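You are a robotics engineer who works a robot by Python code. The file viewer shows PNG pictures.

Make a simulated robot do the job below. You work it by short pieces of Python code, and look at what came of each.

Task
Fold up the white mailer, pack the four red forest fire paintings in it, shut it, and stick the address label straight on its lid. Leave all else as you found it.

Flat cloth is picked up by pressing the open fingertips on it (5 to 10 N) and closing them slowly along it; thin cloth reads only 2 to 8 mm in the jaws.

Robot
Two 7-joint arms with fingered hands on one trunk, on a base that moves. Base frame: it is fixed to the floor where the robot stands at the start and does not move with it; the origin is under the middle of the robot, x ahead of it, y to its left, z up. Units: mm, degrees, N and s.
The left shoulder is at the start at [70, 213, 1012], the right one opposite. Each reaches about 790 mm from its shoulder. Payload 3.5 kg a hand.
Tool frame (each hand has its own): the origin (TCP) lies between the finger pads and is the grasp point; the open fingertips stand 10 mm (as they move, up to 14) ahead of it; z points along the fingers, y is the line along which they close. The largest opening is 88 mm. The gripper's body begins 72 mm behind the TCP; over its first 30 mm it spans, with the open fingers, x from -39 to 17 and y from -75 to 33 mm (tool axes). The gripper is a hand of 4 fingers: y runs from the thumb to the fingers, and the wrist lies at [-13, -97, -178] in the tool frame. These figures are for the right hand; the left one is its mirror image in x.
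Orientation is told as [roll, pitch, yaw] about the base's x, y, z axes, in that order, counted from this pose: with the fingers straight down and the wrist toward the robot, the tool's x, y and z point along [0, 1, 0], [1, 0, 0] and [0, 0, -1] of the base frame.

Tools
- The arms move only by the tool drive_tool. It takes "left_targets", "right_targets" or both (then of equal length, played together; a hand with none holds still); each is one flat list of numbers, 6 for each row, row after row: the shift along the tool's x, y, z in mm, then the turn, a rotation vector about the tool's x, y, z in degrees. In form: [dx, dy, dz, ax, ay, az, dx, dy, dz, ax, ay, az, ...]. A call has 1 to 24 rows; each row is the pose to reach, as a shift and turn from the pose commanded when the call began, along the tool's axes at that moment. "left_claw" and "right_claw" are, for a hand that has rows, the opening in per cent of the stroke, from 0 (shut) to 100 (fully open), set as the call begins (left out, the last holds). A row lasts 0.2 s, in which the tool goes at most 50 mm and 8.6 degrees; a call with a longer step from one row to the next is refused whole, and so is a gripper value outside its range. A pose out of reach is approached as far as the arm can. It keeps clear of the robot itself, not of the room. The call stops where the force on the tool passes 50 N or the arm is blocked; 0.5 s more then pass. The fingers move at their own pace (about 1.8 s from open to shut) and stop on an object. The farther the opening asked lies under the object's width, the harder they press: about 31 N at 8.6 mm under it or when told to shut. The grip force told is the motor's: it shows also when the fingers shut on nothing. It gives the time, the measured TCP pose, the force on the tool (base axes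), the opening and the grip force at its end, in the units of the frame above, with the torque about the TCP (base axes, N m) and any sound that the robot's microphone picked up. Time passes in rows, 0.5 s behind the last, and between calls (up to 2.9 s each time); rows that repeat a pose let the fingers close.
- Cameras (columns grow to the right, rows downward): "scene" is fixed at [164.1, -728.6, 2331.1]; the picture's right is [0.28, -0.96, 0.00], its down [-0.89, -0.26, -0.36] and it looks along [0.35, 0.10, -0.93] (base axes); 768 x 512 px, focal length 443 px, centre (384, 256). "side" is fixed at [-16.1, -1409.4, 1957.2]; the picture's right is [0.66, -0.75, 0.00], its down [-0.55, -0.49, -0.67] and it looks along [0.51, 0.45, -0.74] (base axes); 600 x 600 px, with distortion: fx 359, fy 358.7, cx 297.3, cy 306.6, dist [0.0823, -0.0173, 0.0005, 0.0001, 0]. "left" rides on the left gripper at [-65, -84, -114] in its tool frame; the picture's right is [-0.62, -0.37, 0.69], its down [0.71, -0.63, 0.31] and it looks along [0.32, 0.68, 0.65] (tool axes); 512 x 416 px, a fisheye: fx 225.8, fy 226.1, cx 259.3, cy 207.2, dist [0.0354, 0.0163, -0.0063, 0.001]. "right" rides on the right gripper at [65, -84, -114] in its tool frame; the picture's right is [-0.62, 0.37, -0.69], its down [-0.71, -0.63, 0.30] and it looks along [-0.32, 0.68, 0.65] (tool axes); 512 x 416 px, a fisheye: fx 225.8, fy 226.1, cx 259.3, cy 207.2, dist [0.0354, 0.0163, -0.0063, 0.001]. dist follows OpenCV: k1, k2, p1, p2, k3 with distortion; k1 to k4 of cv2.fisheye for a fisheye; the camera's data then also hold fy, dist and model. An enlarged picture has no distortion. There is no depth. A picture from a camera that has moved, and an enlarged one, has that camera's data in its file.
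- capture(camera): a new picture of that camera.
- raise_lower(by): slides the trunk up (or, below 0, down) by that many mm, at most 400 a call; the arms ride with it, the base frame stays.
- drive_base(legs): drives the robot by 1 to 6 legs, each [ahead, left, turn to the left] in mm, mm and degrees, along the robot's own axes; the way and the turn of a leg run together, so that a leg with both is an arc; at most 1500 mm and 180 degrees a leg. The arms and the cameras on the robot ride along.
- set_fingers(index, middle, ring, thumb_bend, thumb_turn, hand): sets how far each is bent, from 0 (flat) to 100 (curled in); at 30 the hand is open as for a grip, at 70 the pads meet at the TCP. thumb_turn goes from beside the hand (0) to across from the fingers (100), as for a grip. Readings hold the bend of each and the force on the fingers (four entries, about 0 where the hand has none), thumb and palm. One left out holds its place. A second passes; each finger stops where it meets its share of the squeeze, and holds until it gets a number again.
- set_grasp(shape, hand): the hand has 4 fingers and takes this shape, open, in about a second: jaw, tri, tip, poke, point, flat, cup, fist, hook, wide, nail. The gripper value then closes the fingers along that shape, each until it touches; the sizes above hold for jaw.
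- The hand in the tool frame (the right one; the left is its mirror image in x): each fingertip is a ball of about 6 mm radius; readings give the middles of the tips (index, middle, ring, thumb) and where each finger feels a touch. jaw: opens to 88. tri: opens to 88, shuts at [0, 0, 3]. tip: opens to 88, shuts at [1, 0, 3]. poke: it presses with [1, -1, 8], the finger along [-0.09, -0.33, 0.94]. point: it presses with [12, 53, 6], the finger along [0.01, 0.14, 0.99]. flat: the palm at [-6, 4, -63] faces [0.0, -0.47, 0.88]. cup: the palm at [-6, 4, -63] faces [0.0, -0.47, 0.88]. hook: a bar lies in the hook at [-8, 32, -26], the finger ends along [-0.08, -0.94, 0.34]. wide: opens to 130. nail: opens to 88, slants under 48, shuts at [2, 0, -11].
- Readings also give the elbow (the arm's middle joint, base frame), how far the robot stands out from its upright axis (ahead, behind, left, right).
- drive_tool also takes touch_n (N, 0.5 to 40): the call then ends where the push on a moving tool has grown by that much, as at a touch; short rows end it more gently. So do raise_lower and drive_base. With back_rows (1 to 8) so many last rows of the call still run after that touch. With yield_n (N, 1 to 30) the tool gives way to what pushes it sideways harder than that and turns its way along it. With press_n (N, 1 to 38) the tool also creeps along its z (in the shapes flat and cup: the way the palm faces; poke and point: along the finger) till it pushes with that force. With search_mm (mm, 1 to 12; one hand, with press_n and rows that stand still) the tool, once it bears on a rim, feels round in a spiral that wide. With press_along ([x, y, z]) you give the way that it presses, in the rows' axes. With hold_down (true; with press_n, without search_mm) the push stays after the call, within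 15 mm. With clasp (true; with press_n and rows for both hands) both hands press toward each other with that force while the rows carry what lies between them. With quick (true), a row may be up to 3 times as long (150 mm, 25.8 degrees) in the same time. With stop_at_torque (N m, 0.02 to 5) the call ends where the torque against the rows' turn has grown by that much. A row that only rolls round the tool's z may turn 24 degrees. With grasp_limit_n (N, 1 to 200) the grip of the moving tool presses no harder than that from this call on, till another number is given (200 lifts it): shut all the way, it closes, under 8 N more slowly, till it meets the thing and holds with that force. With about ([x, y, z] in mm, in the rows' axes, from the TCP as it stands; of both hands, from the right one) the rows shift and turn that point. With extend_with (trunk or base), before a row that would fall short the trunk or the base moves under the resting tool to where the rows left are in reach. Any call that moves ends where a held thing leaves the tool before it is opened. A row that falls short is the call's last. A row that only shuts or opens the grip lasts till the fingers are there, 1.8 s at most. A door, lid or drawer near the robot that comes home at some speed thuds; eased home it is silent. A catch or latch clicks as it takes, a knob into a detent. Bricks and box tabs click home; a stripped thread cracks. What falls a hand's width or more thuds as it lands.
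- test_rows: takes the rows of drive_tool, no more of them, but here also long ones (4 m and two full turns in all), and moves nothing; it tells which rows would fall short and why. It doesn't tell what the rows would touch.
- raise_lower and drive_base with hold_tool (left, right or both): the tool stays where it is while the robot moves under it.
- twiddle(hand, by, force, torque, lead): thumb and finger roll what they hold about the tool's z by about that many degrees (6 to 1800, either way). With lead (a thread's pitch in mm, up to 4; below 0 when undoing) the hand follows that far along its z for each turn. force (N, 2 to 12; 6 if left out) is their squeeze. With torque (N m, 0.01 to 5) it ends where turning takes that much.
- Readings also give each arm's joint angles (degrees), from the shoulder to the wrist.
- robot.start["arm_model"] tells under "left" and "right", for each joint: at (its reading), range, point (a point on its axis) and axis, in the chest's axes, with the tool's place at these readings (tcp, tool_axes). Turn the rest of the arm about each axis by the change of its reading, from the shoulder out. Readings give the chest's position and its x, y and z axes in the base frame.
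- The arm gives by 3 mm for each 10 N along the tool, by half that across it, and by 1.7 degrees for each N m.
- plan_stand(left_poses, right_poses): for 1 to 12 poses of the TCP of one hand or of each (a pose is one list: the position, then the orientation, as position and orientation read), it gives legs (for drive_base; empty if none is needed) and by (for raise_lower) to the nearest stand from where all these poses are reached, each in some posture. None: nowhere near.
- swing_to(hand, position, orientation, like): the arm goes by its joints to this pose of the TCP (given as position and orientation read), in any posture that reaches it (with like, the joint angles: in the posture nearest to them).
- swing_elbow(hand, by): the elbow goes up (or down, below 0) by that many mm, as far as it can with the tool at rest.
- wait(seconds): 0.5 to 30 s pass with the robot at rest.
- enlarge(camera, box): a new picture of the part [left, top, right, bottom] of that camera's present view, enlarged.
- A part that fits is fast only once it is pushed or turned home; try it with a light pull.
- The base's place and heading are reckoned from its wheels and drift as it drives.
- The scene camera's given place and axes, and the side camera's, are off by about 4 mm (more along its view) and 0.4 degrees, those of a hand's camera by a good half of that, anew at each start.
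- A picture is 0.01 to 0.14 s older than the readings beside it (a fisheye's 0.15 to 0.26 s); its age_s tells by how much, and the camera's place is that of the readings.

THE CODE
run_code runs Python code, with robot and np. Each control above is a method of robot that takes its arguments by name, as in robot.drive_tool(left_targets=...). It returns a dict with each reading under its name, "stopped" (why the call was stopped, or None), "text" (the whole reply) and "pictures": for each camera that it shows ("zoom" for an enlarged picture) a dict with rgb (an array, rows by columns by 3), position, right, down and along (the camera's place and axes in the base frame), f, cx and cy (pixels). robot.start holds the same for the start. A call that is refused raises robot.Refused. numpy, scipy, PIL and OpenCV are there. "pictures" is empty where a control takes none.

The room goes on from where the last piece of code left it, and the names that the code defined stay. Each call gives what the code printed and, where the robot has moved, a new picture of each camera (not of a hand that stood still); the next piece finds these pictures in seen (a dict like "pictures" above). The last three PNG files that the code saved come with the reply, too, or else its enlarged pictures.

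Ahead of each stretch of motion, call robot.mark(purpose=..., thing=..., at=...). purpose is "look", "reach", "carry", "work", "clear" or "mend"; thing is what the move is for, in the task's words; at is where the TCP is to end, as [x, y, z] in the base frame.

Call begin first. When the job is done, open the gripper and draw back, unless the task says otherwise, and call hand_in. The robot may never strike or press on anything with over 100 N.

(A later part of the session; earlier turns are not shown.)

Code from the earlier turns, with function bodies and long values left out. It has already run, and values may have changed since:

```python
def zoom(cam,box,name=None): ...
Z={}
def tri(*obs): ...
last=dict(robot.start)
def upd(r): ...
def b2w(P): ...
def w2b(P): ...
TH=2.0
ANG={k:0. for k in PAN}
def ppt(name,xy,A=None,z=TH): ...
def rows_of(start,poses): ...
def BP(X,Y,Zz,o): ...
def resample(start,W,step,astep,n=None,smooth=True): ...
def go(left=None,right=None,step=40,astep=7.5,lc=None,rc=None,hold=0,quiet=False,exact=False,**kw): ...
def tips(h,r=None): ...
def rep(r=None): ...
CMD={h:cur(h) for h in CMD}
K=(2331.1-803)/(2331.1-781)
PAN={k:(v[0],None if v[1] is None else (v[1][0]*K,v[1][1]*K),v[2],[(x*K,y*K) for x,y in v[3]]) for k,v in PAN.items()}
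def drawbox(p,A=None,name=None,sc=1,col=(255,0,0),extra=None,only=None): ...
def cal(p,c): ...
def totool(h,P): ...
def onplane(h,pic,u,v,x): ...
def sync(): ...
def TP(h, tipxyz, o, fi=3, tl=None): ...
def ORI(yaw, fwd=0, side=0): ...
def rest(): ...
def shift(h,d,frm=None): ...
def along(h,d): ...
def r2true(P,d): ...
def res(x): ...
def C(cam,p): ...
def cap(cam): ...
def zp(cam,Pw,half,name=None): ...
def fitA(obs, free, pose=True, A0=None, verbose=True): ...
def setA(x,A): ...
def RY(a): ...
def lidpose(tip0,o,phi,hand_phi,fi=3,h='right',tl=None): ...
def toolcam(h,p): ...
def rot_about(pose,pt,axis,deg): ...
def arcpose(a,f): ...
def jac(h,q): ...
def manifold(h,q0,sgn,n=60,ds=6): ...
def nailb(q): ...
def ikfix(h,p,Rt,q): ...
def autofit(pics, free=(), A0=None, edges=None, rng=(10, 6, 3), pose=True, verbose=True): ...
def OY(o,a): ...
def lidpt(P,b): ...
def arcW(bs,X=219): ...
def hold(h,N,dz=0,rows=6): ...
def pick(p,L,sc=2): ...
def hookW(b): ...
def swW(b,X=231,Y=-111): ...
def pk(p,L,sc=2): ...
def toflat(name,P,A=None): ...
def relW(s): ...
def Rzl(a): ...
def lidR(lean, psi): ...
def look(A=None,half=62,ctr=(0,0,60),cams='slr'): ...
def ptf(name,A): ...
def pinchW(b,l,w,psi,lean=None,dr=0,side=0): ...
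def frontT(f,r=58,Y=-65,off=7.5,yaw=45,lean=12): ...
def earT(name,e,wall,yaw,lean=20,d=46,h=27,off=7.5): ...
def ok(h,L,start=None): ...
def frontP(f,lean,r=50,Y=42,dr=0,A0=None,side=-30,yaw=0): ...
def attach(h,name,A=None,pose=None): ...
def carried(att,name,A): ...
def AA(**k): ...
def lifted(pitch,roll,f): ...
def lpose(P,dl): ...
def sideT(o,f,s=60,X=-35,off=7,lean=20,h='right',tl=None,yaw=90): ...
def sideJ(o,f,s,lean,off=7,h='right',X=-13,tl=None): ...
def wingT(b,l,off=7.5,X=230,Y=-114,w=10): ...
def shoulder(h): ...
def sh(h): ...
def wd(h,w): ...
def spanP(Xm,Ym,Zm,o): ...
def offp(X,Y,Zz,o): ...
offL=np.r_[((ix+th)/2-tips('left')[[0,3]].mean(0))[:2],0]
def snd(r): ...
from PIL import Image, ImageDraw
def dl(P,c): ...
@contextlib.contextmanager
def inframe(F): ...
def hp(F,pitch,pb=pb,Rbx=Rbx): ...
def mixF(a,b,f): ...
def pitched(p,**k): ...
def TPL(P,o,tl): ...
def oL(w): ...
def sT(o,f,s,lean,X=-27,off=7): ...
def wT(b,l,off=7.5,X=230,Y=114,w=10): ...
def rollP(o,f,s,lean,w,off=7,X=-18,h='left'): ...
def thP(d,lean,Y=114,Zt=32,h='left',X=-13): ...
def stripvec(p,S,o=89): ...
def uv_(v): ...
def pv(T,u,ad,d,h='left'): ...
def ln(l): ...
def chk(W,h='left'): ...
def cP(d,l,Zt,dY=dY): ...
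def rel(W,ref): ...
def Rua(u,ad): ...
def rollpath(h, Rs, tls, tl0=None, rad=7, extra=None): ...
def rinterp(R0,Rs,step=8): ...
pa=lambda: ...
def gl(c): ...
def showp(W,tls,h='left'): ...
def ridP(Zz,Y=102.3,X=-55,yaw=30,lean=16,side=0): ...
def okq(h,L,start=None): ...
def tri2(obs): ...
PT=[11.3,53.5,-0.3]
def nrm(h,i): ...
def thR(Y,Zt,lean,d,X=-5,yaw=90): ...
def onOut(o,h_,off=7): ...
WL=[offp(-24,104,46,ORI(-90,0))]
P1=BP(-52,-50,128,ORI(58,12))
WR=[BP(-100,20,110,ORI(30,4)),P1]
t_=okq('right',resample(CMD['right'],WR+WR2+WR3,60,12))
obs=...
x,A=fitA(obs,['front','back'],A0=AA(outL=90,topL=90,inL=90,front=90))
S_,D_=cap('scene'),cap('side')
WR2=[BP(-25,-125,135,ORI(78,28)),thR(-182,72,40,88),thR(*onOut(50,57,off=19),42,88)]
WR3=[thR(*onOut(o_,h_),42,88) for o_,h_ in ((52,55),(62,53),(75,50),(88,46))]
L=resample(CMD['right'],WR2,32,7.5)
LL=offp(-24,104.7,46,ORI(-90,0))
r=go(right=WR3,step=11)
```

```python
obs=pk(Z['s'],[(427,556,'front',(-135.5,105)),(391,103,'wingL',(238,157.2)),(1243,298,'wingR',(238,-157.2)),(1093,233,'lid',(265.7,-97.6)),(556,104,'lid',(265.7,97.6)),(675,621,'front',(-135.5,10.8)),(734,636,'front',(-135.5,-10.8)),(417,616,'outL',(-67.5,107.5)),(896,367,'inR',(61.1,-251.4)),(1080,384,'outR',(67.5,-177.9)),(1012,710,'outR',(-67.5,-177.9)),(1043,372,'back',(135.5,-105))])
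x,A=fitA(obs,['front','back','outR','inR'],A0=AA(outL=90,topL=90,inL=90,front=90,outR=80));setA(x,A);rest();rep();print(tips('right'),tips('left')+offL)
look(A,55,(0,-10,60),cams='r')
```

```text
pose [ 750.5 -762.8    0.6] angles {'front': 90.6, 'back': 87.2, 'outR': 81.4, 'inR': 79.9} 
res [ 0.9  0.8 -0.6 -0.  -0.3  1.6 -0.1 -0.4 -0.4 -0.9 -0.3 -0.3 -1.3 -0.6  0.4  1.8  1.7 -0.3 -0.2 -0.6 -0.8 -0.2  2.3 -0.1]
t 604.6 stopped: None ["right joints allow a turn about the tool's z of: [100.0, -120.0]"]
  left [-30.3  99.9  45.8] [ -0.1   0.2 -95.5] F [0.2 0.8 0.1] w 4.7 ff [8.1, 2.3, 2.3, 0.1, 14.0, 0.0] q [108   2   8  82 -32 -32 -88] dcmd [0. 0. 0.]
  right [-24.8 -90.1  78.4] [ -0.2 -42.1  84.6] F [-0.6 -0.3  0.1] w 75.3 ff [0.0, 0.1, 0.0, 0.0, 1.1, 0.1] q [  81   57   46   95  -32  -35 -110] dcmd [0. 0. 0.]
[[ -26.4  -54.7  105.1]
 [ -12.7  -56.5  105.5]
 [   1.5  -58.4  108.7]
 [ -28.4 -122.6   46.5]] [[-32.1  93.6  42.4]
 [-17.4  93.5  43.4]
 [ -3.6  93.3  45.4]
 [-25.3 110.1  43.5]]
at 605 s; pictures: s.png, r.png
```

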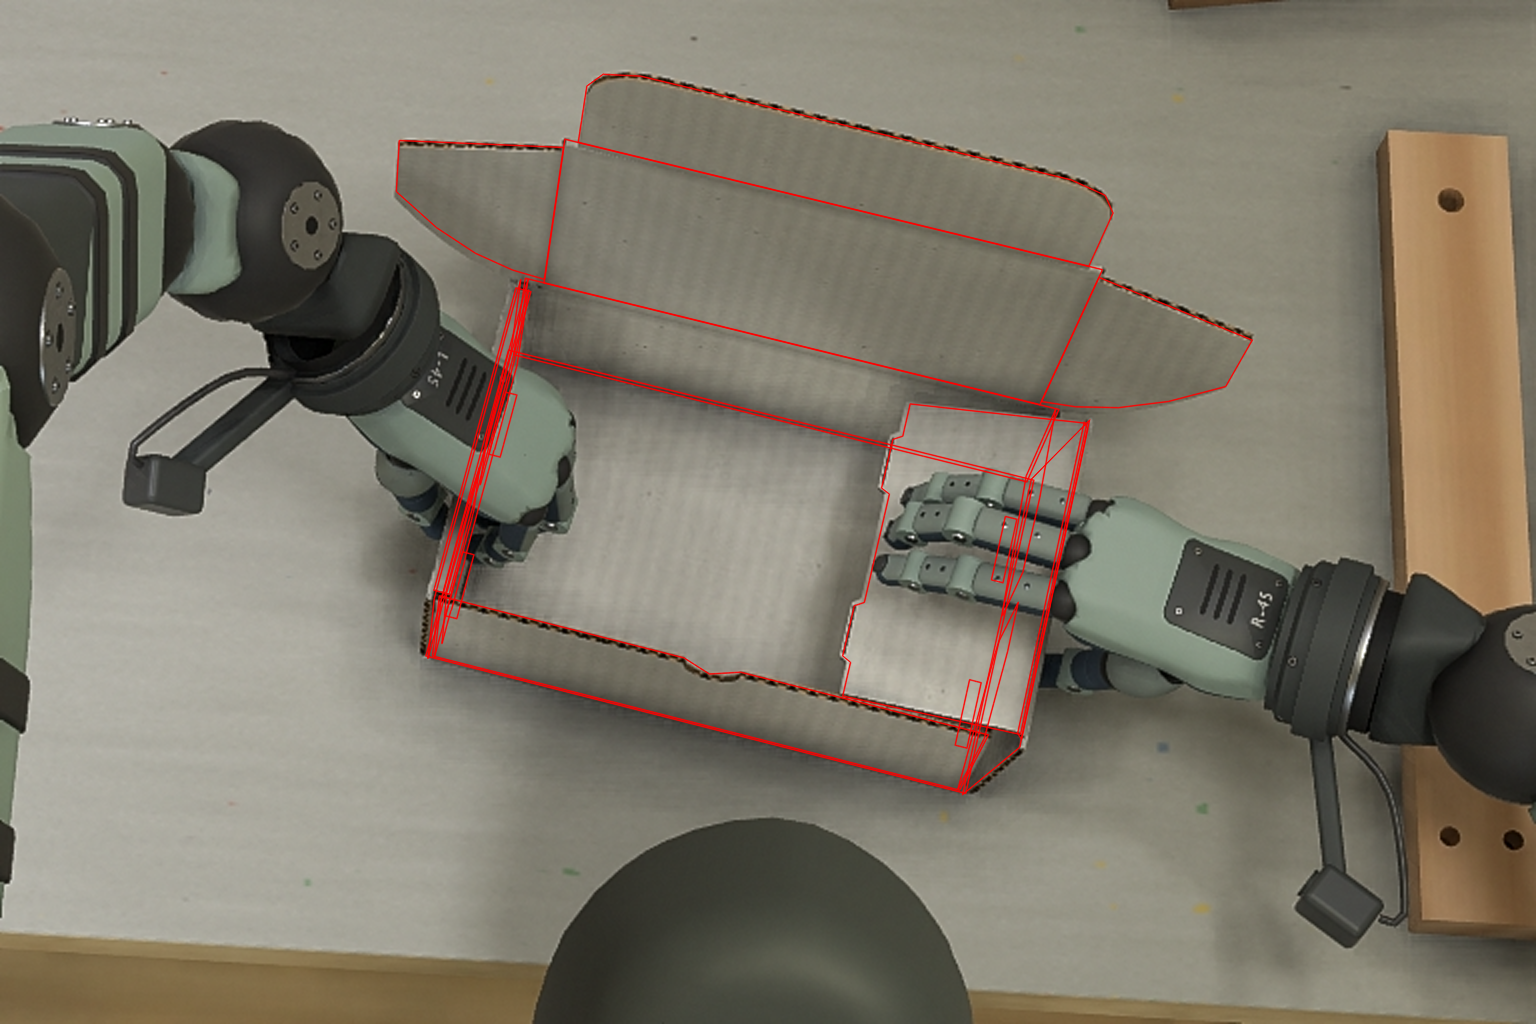

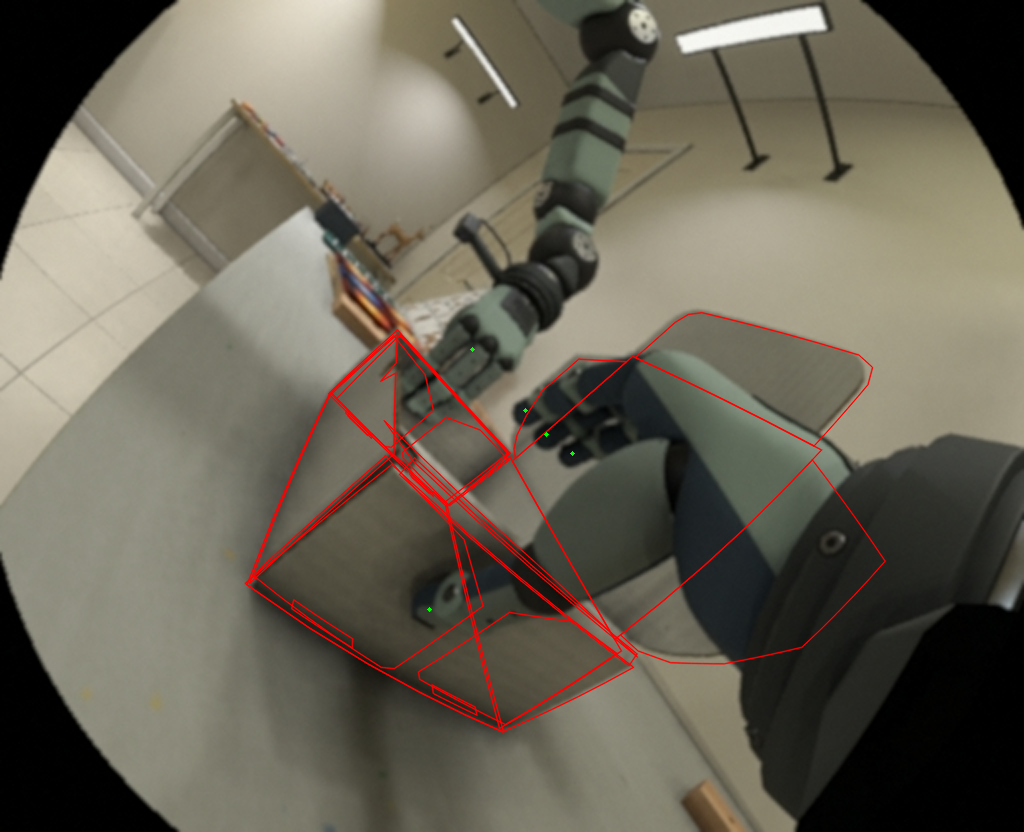

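```python
SA=[thR(-121,45,38,83,-22,87),thR(-118.5,43,32,73,-15,89),thR(-116.5,41,26,65,-9),thR(-115.5,40,20,65,-8)]
SB=[thR(-115.2,39,15,58,-8),thR(-115.2,38,10,48,-8),thR(-115.2,37,6,39,-8),thR(-115.2,37,3,37.5,-8)]
assert ok('right',SA+SB)
robot.mark(purpose='work',thing='right side wall of the mailer (roll it over the ears)',at=SB[-1][0].tolist())
r=go(right=SA,exact=True,rc=60,grasp_limit_n=12);print(tips('right'),last['right_fingertips']);assert not r['stopped']
if last['right_width']<60:
    r=go(right=SB,exact=True,rc=29);print(tips('right'),last['right_touch'],last['right_fingertips'])
look(AA(outR=90,topR=55,inR=100),40,(0,-60,60),cams='sr');pl=zp('left',b2w([-20,-100,45]),40);Image.fromarray(pl['rgb']).resize((1024,1024),Image.BICUBIC).save('a.png')
```

```text
t 605.9 stopped: None ["right joints allow a turn about the tool's z of: [320.0, -130.0]"]
  left [-30.2 102.   45.5] [ -0.3   0.3 -95.3] F [-1.2  4.2 -1. ] w 4.6 ff [8.3, 1.9, 1.4, 0.0, 14.8, 0.0] q [108   2   8  82 -32 -31 -88] dcmd [ 0.1  2.1 -0.2]
  right [ -6.8 -87.4  51.2] [  0.  -20.   89.9] F [ 0.1 -2.8  1.4] w 63.0 ff [5.0, 1.2, 0.1, 0.0, 8.1, 0.1] q [  97   46   36   95  -11  -28 -109] dcmd [ 1.2 -1.8 -1.8]
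[[ -12.2  -56.    58. ]
 [   2.4  -55.    59.3]
 [  16.4  -59.4   62. ]
 [  -6.6 -121.    33.9]] [[5.5, 31.8, 4.4], [-9.1, 33.2, 3.5], [-23.1, 30.1, -0.5], [-0.3, -37.5, 4.8]]
at 606 s; pictures: scene, right, side, s.png, r.png, a.png
```

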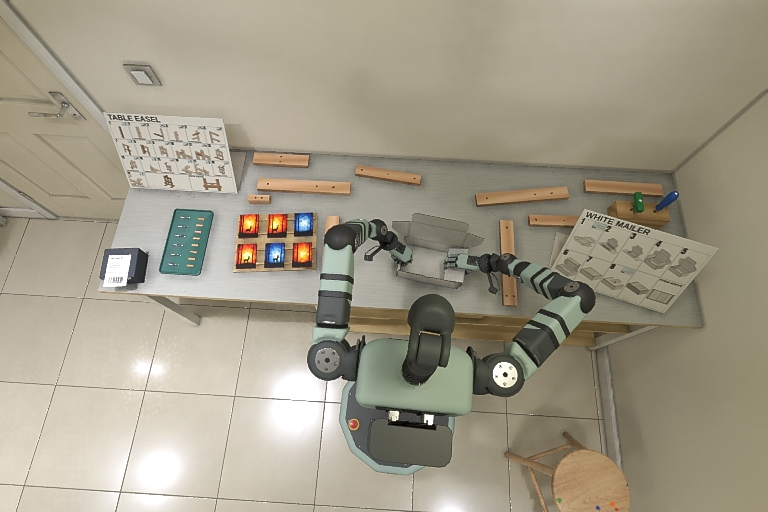

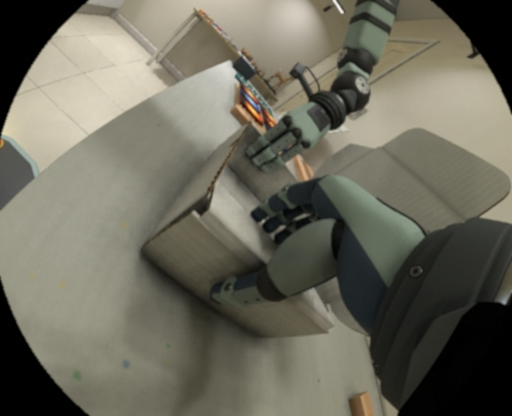

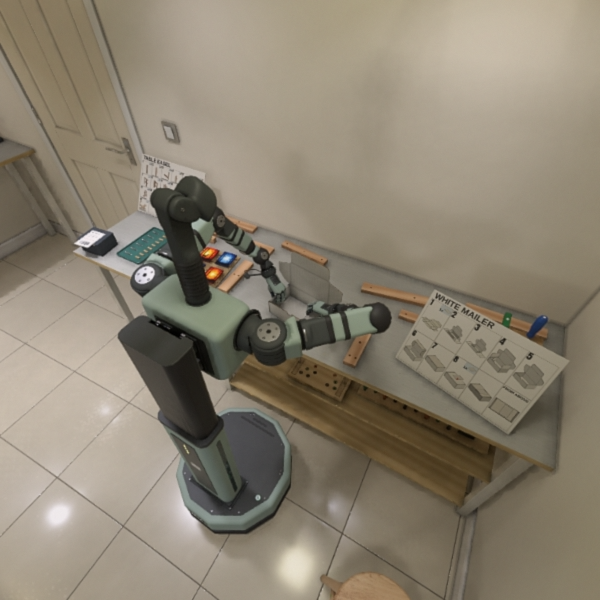

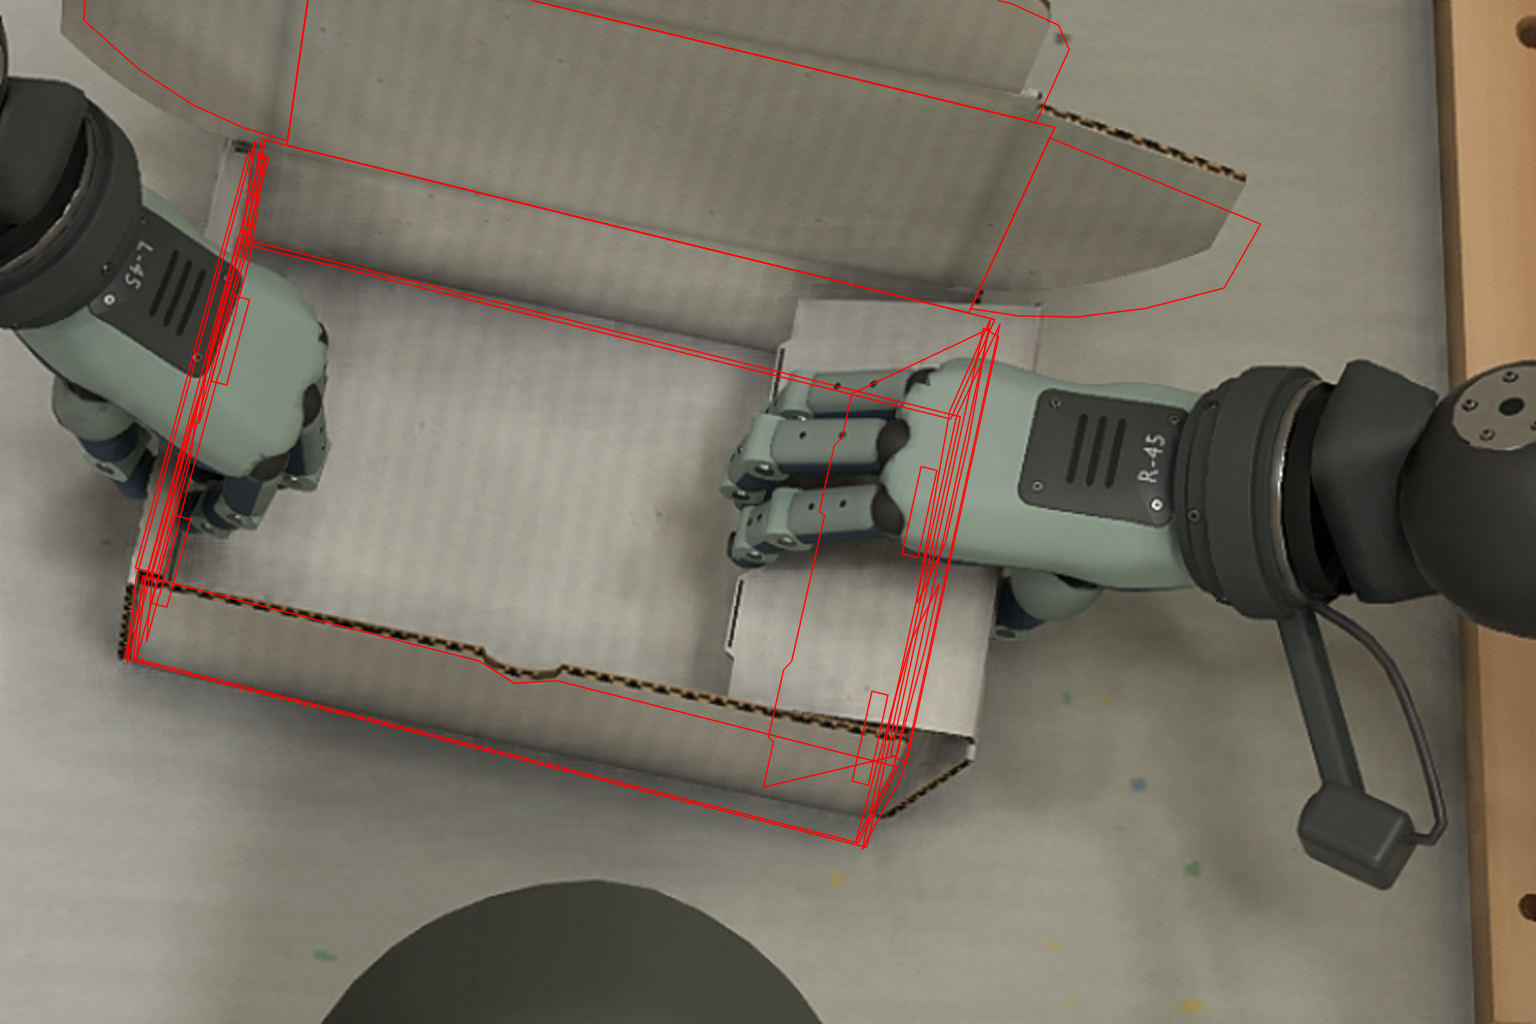

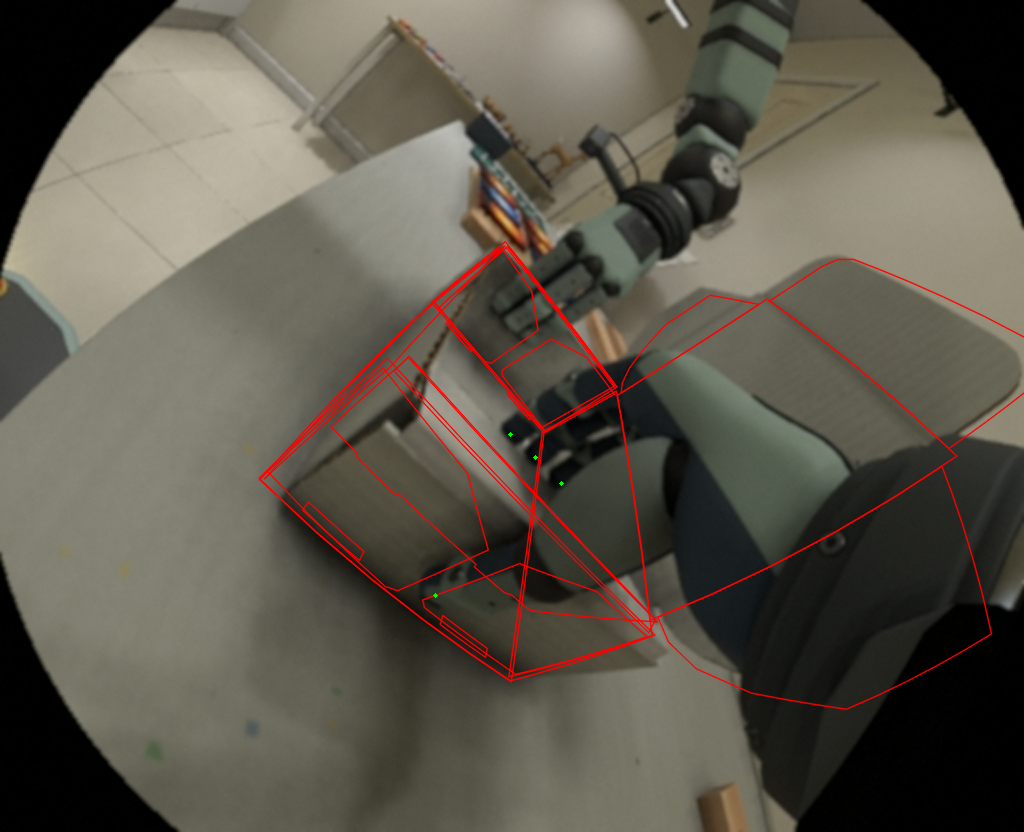

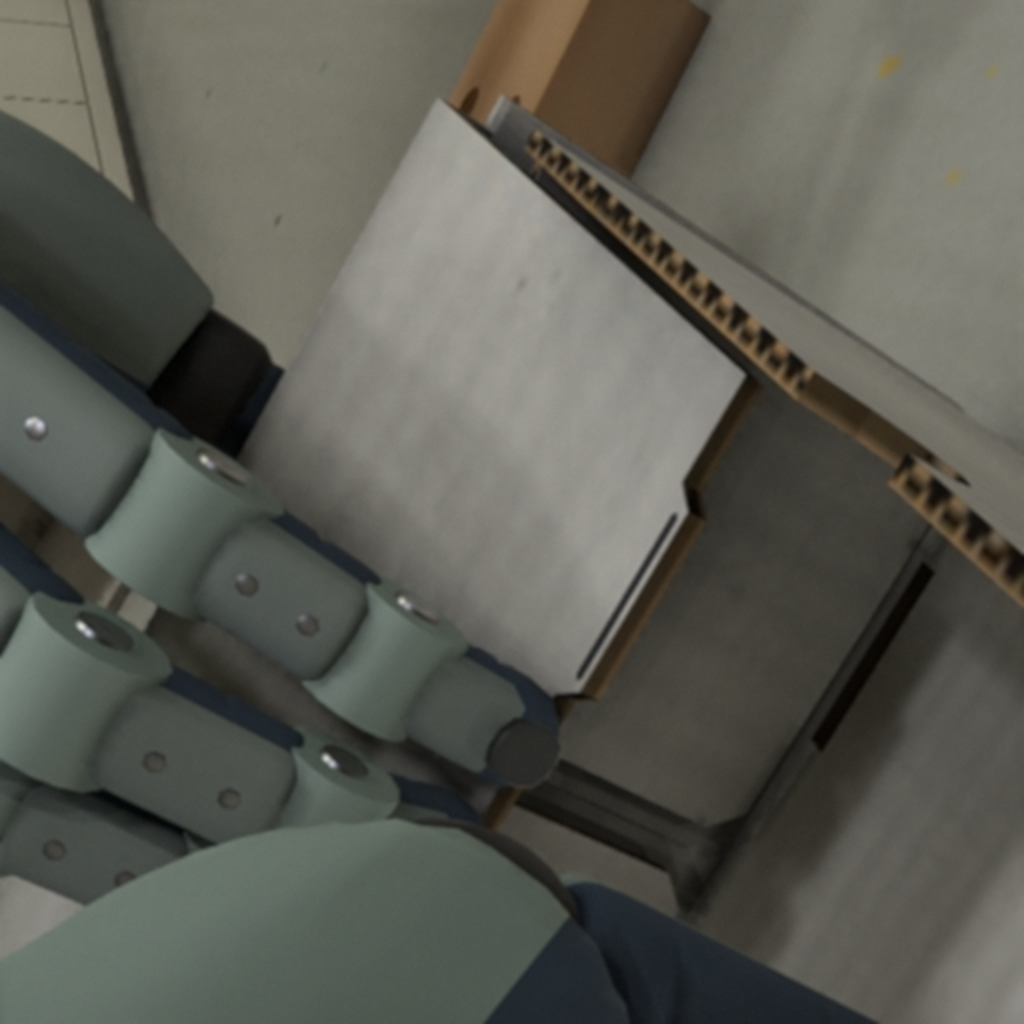

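```python
import inspect, linecache
for k,v in PAN.items(): print(k,v)
print(K,TH)
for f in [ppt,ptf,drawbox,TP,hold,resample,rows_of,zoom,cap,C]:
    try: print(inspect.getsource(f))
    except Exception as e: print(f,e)
look()
rep()
```

```text
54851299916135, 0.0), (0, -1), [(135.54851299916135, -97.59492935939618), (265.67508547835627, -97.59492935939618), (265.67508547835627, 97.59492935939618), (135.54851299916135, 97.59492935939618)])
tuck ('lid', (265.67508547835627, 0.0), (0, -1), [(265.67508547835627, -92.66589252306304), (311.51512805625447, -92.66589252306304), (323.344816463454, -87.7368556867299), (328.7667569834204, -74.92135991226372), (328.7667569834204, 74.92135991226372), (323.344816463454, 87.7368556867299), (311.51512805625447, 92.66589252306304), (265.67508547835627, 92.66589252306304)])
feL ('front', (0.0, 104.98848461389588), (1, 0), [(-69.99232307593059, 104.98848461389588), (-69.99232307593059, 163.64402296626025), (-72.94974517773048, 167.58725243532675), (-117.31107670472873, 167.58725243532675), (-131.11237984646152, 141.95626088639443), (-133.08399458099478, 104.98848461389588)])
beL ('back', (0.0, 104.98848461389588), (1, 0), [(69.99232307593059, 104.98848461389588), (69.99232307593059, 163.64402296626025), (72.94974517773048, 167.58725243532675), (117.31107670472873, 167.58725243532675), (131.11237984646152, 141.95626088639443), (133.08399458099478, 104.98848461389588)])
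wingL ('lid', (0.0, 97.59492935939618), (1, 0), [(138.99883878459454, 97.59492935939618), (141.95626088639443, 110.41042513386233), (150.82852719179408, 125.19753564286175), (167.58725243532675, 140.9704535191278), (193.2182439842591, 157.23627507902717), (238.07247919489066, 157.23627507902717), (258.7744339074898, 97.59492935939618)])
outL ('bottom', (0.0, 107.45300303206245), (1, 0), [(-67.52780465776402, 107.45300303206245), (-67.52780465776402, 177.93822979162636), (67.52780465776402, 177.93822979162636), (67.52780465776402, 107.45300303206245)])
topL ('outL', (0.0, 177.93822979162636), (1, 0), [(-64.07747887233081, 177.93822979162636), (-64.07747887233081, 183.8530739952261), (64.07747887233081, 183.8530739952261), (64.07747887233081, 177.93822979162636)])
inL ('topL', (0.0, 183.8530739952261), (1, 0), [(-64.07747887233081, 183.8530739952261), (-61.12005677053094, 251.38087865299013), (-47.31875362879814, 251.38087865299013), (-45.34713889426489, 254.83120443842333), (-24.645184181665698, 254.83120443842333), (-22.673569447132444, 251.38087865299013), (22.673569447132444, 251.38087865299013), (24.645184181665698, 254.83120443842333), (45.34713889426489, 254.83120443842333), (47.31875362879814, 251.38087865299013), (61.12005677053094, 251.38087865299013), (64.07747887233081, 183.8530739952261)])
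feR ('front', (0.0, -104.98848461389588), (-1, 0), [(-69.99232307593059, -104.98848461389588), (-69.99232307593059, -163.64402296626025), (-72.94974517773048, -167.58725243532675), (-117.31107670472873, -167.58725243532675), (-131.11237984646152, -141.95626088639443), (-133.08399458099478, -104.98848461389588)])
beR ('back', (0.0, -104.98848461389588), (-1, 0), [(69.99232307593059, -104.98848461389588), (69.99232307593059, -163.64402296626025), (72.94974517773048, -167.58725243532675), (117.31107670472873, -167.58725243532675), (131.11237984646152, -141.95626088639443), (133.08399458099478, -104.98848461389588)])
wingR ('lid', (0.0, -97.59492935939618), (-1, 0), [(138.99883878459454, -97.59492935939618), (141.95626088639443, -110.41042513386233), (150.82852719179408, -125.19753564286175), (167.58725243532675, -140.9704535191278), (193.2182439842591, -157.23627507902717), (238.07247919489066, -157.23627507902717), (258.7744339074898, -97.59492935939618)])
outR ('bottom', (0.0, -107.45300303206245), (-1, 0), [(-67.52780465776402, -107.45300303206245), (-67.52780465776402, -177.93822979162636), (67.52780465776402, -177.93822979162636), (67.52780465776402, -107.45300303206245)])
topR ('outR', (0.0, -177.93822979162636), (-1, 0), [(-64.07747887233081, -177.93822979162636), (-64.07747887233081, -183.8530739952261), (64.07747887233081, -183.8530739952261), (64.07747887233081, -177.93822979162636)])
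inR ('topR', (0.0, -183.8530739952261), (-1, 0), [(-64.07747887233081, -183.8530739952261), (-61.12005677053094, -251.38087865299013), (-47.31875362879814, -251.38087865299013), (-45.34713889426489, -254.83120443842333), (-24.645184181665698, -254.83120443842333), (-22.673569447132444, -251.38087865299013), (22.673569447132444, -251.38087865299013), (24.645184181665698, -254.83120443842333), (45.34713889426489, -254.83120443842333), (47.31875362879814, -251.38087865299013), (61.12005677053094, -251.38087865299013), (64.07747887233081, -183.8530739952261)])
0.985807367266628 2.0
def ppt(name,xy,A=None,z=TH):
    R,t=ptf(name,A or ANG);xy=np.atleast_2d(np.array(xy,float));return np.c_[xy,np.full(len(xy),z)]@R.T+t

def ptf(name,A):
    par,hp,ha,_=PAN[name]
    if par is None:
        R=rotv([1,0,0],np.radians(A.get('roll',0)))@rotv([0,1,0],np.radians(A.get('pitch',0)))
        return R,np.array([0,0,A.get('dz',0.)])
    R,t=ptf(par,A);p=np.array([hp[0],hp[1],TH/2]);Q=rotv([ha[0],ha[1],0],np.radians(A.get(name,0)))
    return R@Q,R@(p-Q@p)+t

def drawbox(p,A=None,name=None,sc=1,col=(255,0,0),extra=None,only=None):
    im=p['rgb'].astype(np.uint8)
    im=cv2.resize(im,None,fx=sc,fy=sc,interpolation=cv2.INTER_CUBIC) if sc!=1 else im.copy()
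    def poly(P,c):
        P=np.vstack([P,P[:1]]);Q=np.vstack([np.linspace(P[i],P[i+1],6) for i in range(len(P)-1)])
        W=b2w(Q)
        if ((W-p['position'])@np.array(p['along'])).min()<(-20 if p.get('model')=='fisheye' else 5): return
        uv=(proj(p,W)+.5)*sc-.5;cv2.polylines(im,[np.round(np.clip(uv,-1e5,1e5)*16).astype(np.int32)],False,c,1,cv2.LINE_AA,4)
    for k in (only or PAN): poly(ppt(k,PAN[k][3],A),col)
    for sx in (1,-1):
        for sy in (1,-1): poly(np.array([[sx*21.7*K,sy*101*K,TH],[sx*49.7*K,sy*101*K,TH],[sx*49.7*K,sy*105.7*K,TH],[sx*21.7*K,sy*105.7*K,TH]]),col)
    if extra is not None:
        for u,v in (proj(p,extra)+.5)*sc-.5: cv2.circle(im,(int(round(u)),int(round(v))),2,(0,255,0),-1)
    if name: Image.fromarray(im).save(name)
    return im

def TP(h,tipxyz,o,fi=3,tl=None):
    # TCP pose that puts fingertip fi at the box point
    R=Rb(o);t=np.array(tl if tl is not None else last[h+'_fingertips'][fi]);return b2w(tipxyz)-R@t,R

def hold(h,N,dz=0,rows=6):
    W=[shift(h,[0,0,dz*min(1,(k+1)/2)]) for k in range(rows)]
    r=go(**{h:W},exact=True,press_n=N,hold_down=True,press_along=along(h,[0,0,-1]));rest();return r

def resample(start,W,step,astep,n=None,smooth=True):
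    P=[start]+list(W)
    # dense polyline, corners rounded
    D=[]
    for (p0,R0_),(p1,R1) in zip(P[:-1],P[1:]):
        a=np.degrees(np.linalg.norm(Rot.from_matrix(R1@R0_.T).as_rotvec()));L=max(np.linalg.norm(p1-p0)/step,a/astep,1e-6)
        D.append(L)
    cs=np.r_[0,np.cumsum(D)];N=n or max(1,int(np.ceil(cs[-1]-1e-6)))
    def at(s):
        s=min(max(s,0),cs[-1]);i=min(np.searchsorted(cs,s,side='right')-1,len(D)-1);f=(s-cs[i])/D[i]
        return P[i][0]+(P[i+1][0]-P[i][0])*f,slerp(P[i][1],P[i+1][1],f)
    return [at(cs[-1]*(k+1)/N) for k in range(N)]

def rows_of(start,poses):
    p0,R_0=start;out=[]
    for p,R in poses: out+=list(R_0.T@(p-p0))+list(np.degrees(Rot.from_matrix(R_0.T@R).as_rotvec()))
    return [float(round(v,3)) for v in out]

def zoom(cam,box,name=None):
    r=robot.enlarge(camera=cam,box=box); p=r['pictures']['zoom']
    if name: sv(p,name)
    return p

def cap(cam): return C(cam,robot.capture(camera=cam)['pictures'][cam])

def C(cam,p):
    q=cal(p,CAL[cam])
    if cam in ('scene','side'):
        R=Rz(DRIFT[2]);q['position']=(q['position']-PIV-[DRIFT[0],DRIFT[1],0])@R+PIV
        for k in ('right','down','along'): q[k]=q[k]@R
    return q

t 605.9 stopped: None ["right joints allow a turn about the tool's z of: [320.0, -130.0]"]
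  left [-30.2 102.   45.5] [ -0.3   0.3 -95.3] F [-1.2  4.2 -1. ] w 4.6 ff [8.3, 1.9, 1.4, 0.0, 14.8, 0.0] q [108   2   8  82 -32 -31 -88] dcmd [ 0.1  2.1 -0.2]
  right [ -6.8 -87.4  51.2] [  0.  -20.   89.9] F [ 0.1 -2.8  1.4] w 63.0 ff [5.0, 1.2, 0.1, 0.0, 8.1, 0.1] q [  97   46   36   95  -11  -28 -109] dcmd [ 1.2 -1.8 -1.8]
at 606 s; pictures: s.png, l.png, r.png
```

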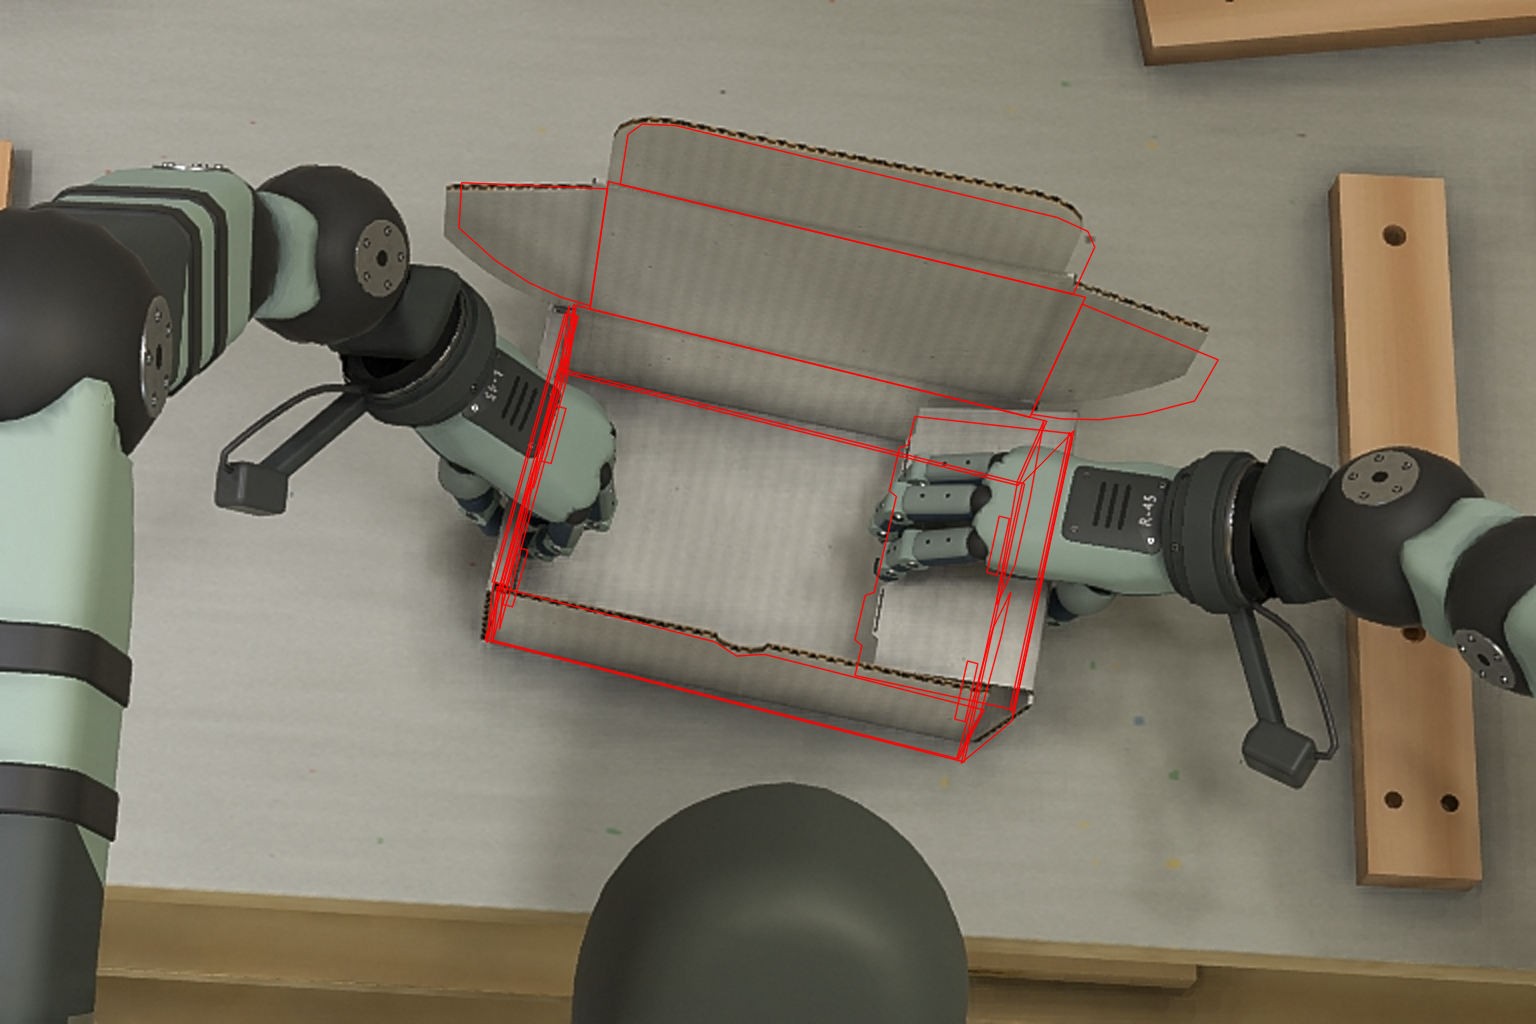

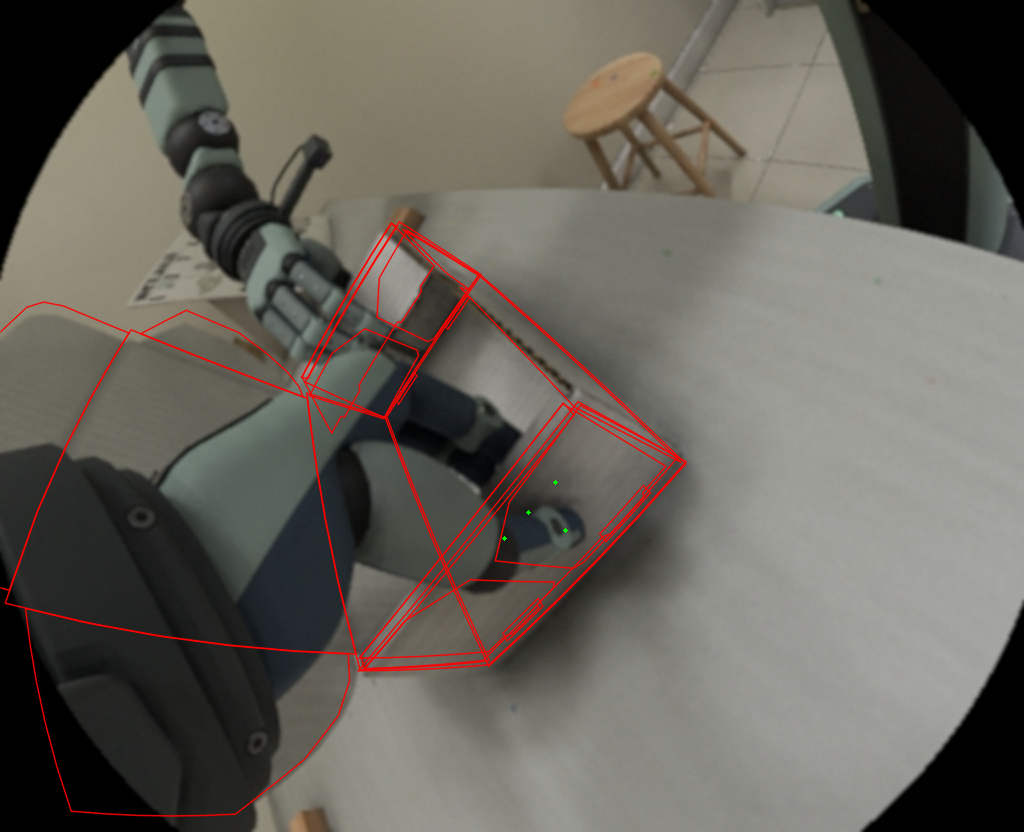

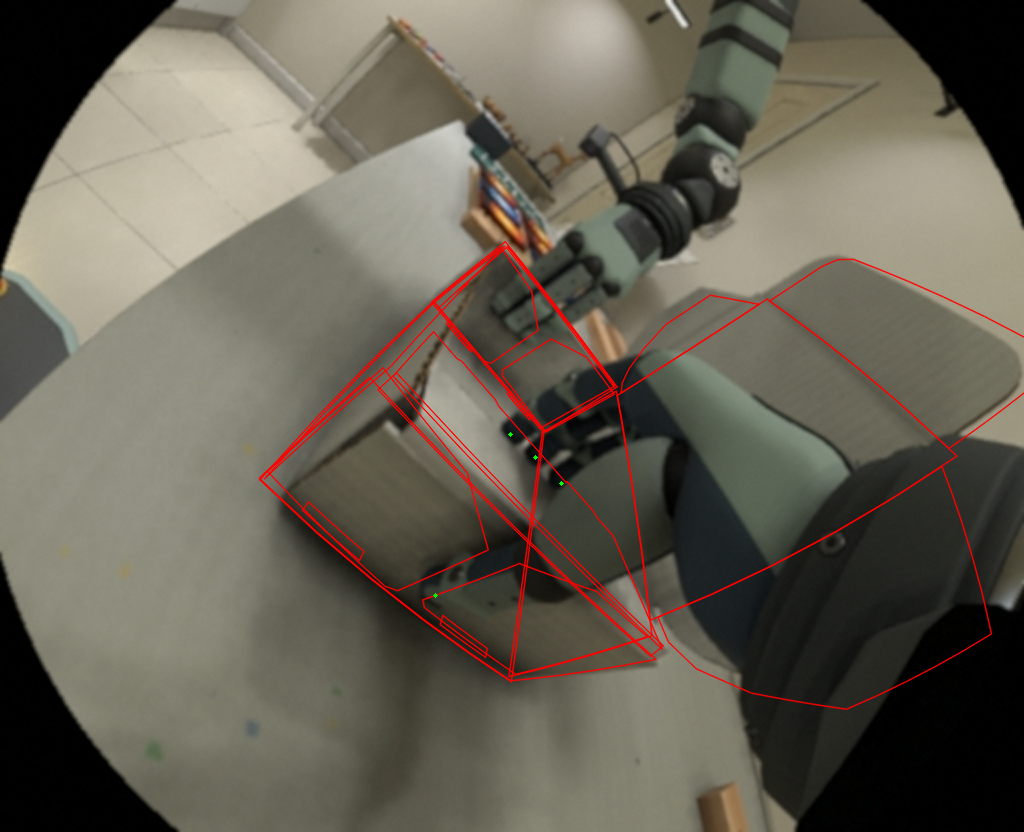

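```python
Z['s']=zp('scene',b2w([0,0,60]),40,'s.png');drawbox(Z['s'],ANG,'s.png',2,only=['bottom'])
Z['d']=zp('side',b2w([0,0,60]),50,'d.png');drawbox(Z['d'],ANG,'d.png',2,only=['bottom'])
Z['rz']=zp('right',b2w([-50,-105,45]),80,'r.png')
print(Z['s']['rgb'].shape,Z['d']['rgb'].shape,Z['rz']['rgb'].shape)
```

```text
(512, 768, 3) (600, 600, 3) (512, 512, 3)
at 606 s; pictures: s.png, d.png, r.png
```

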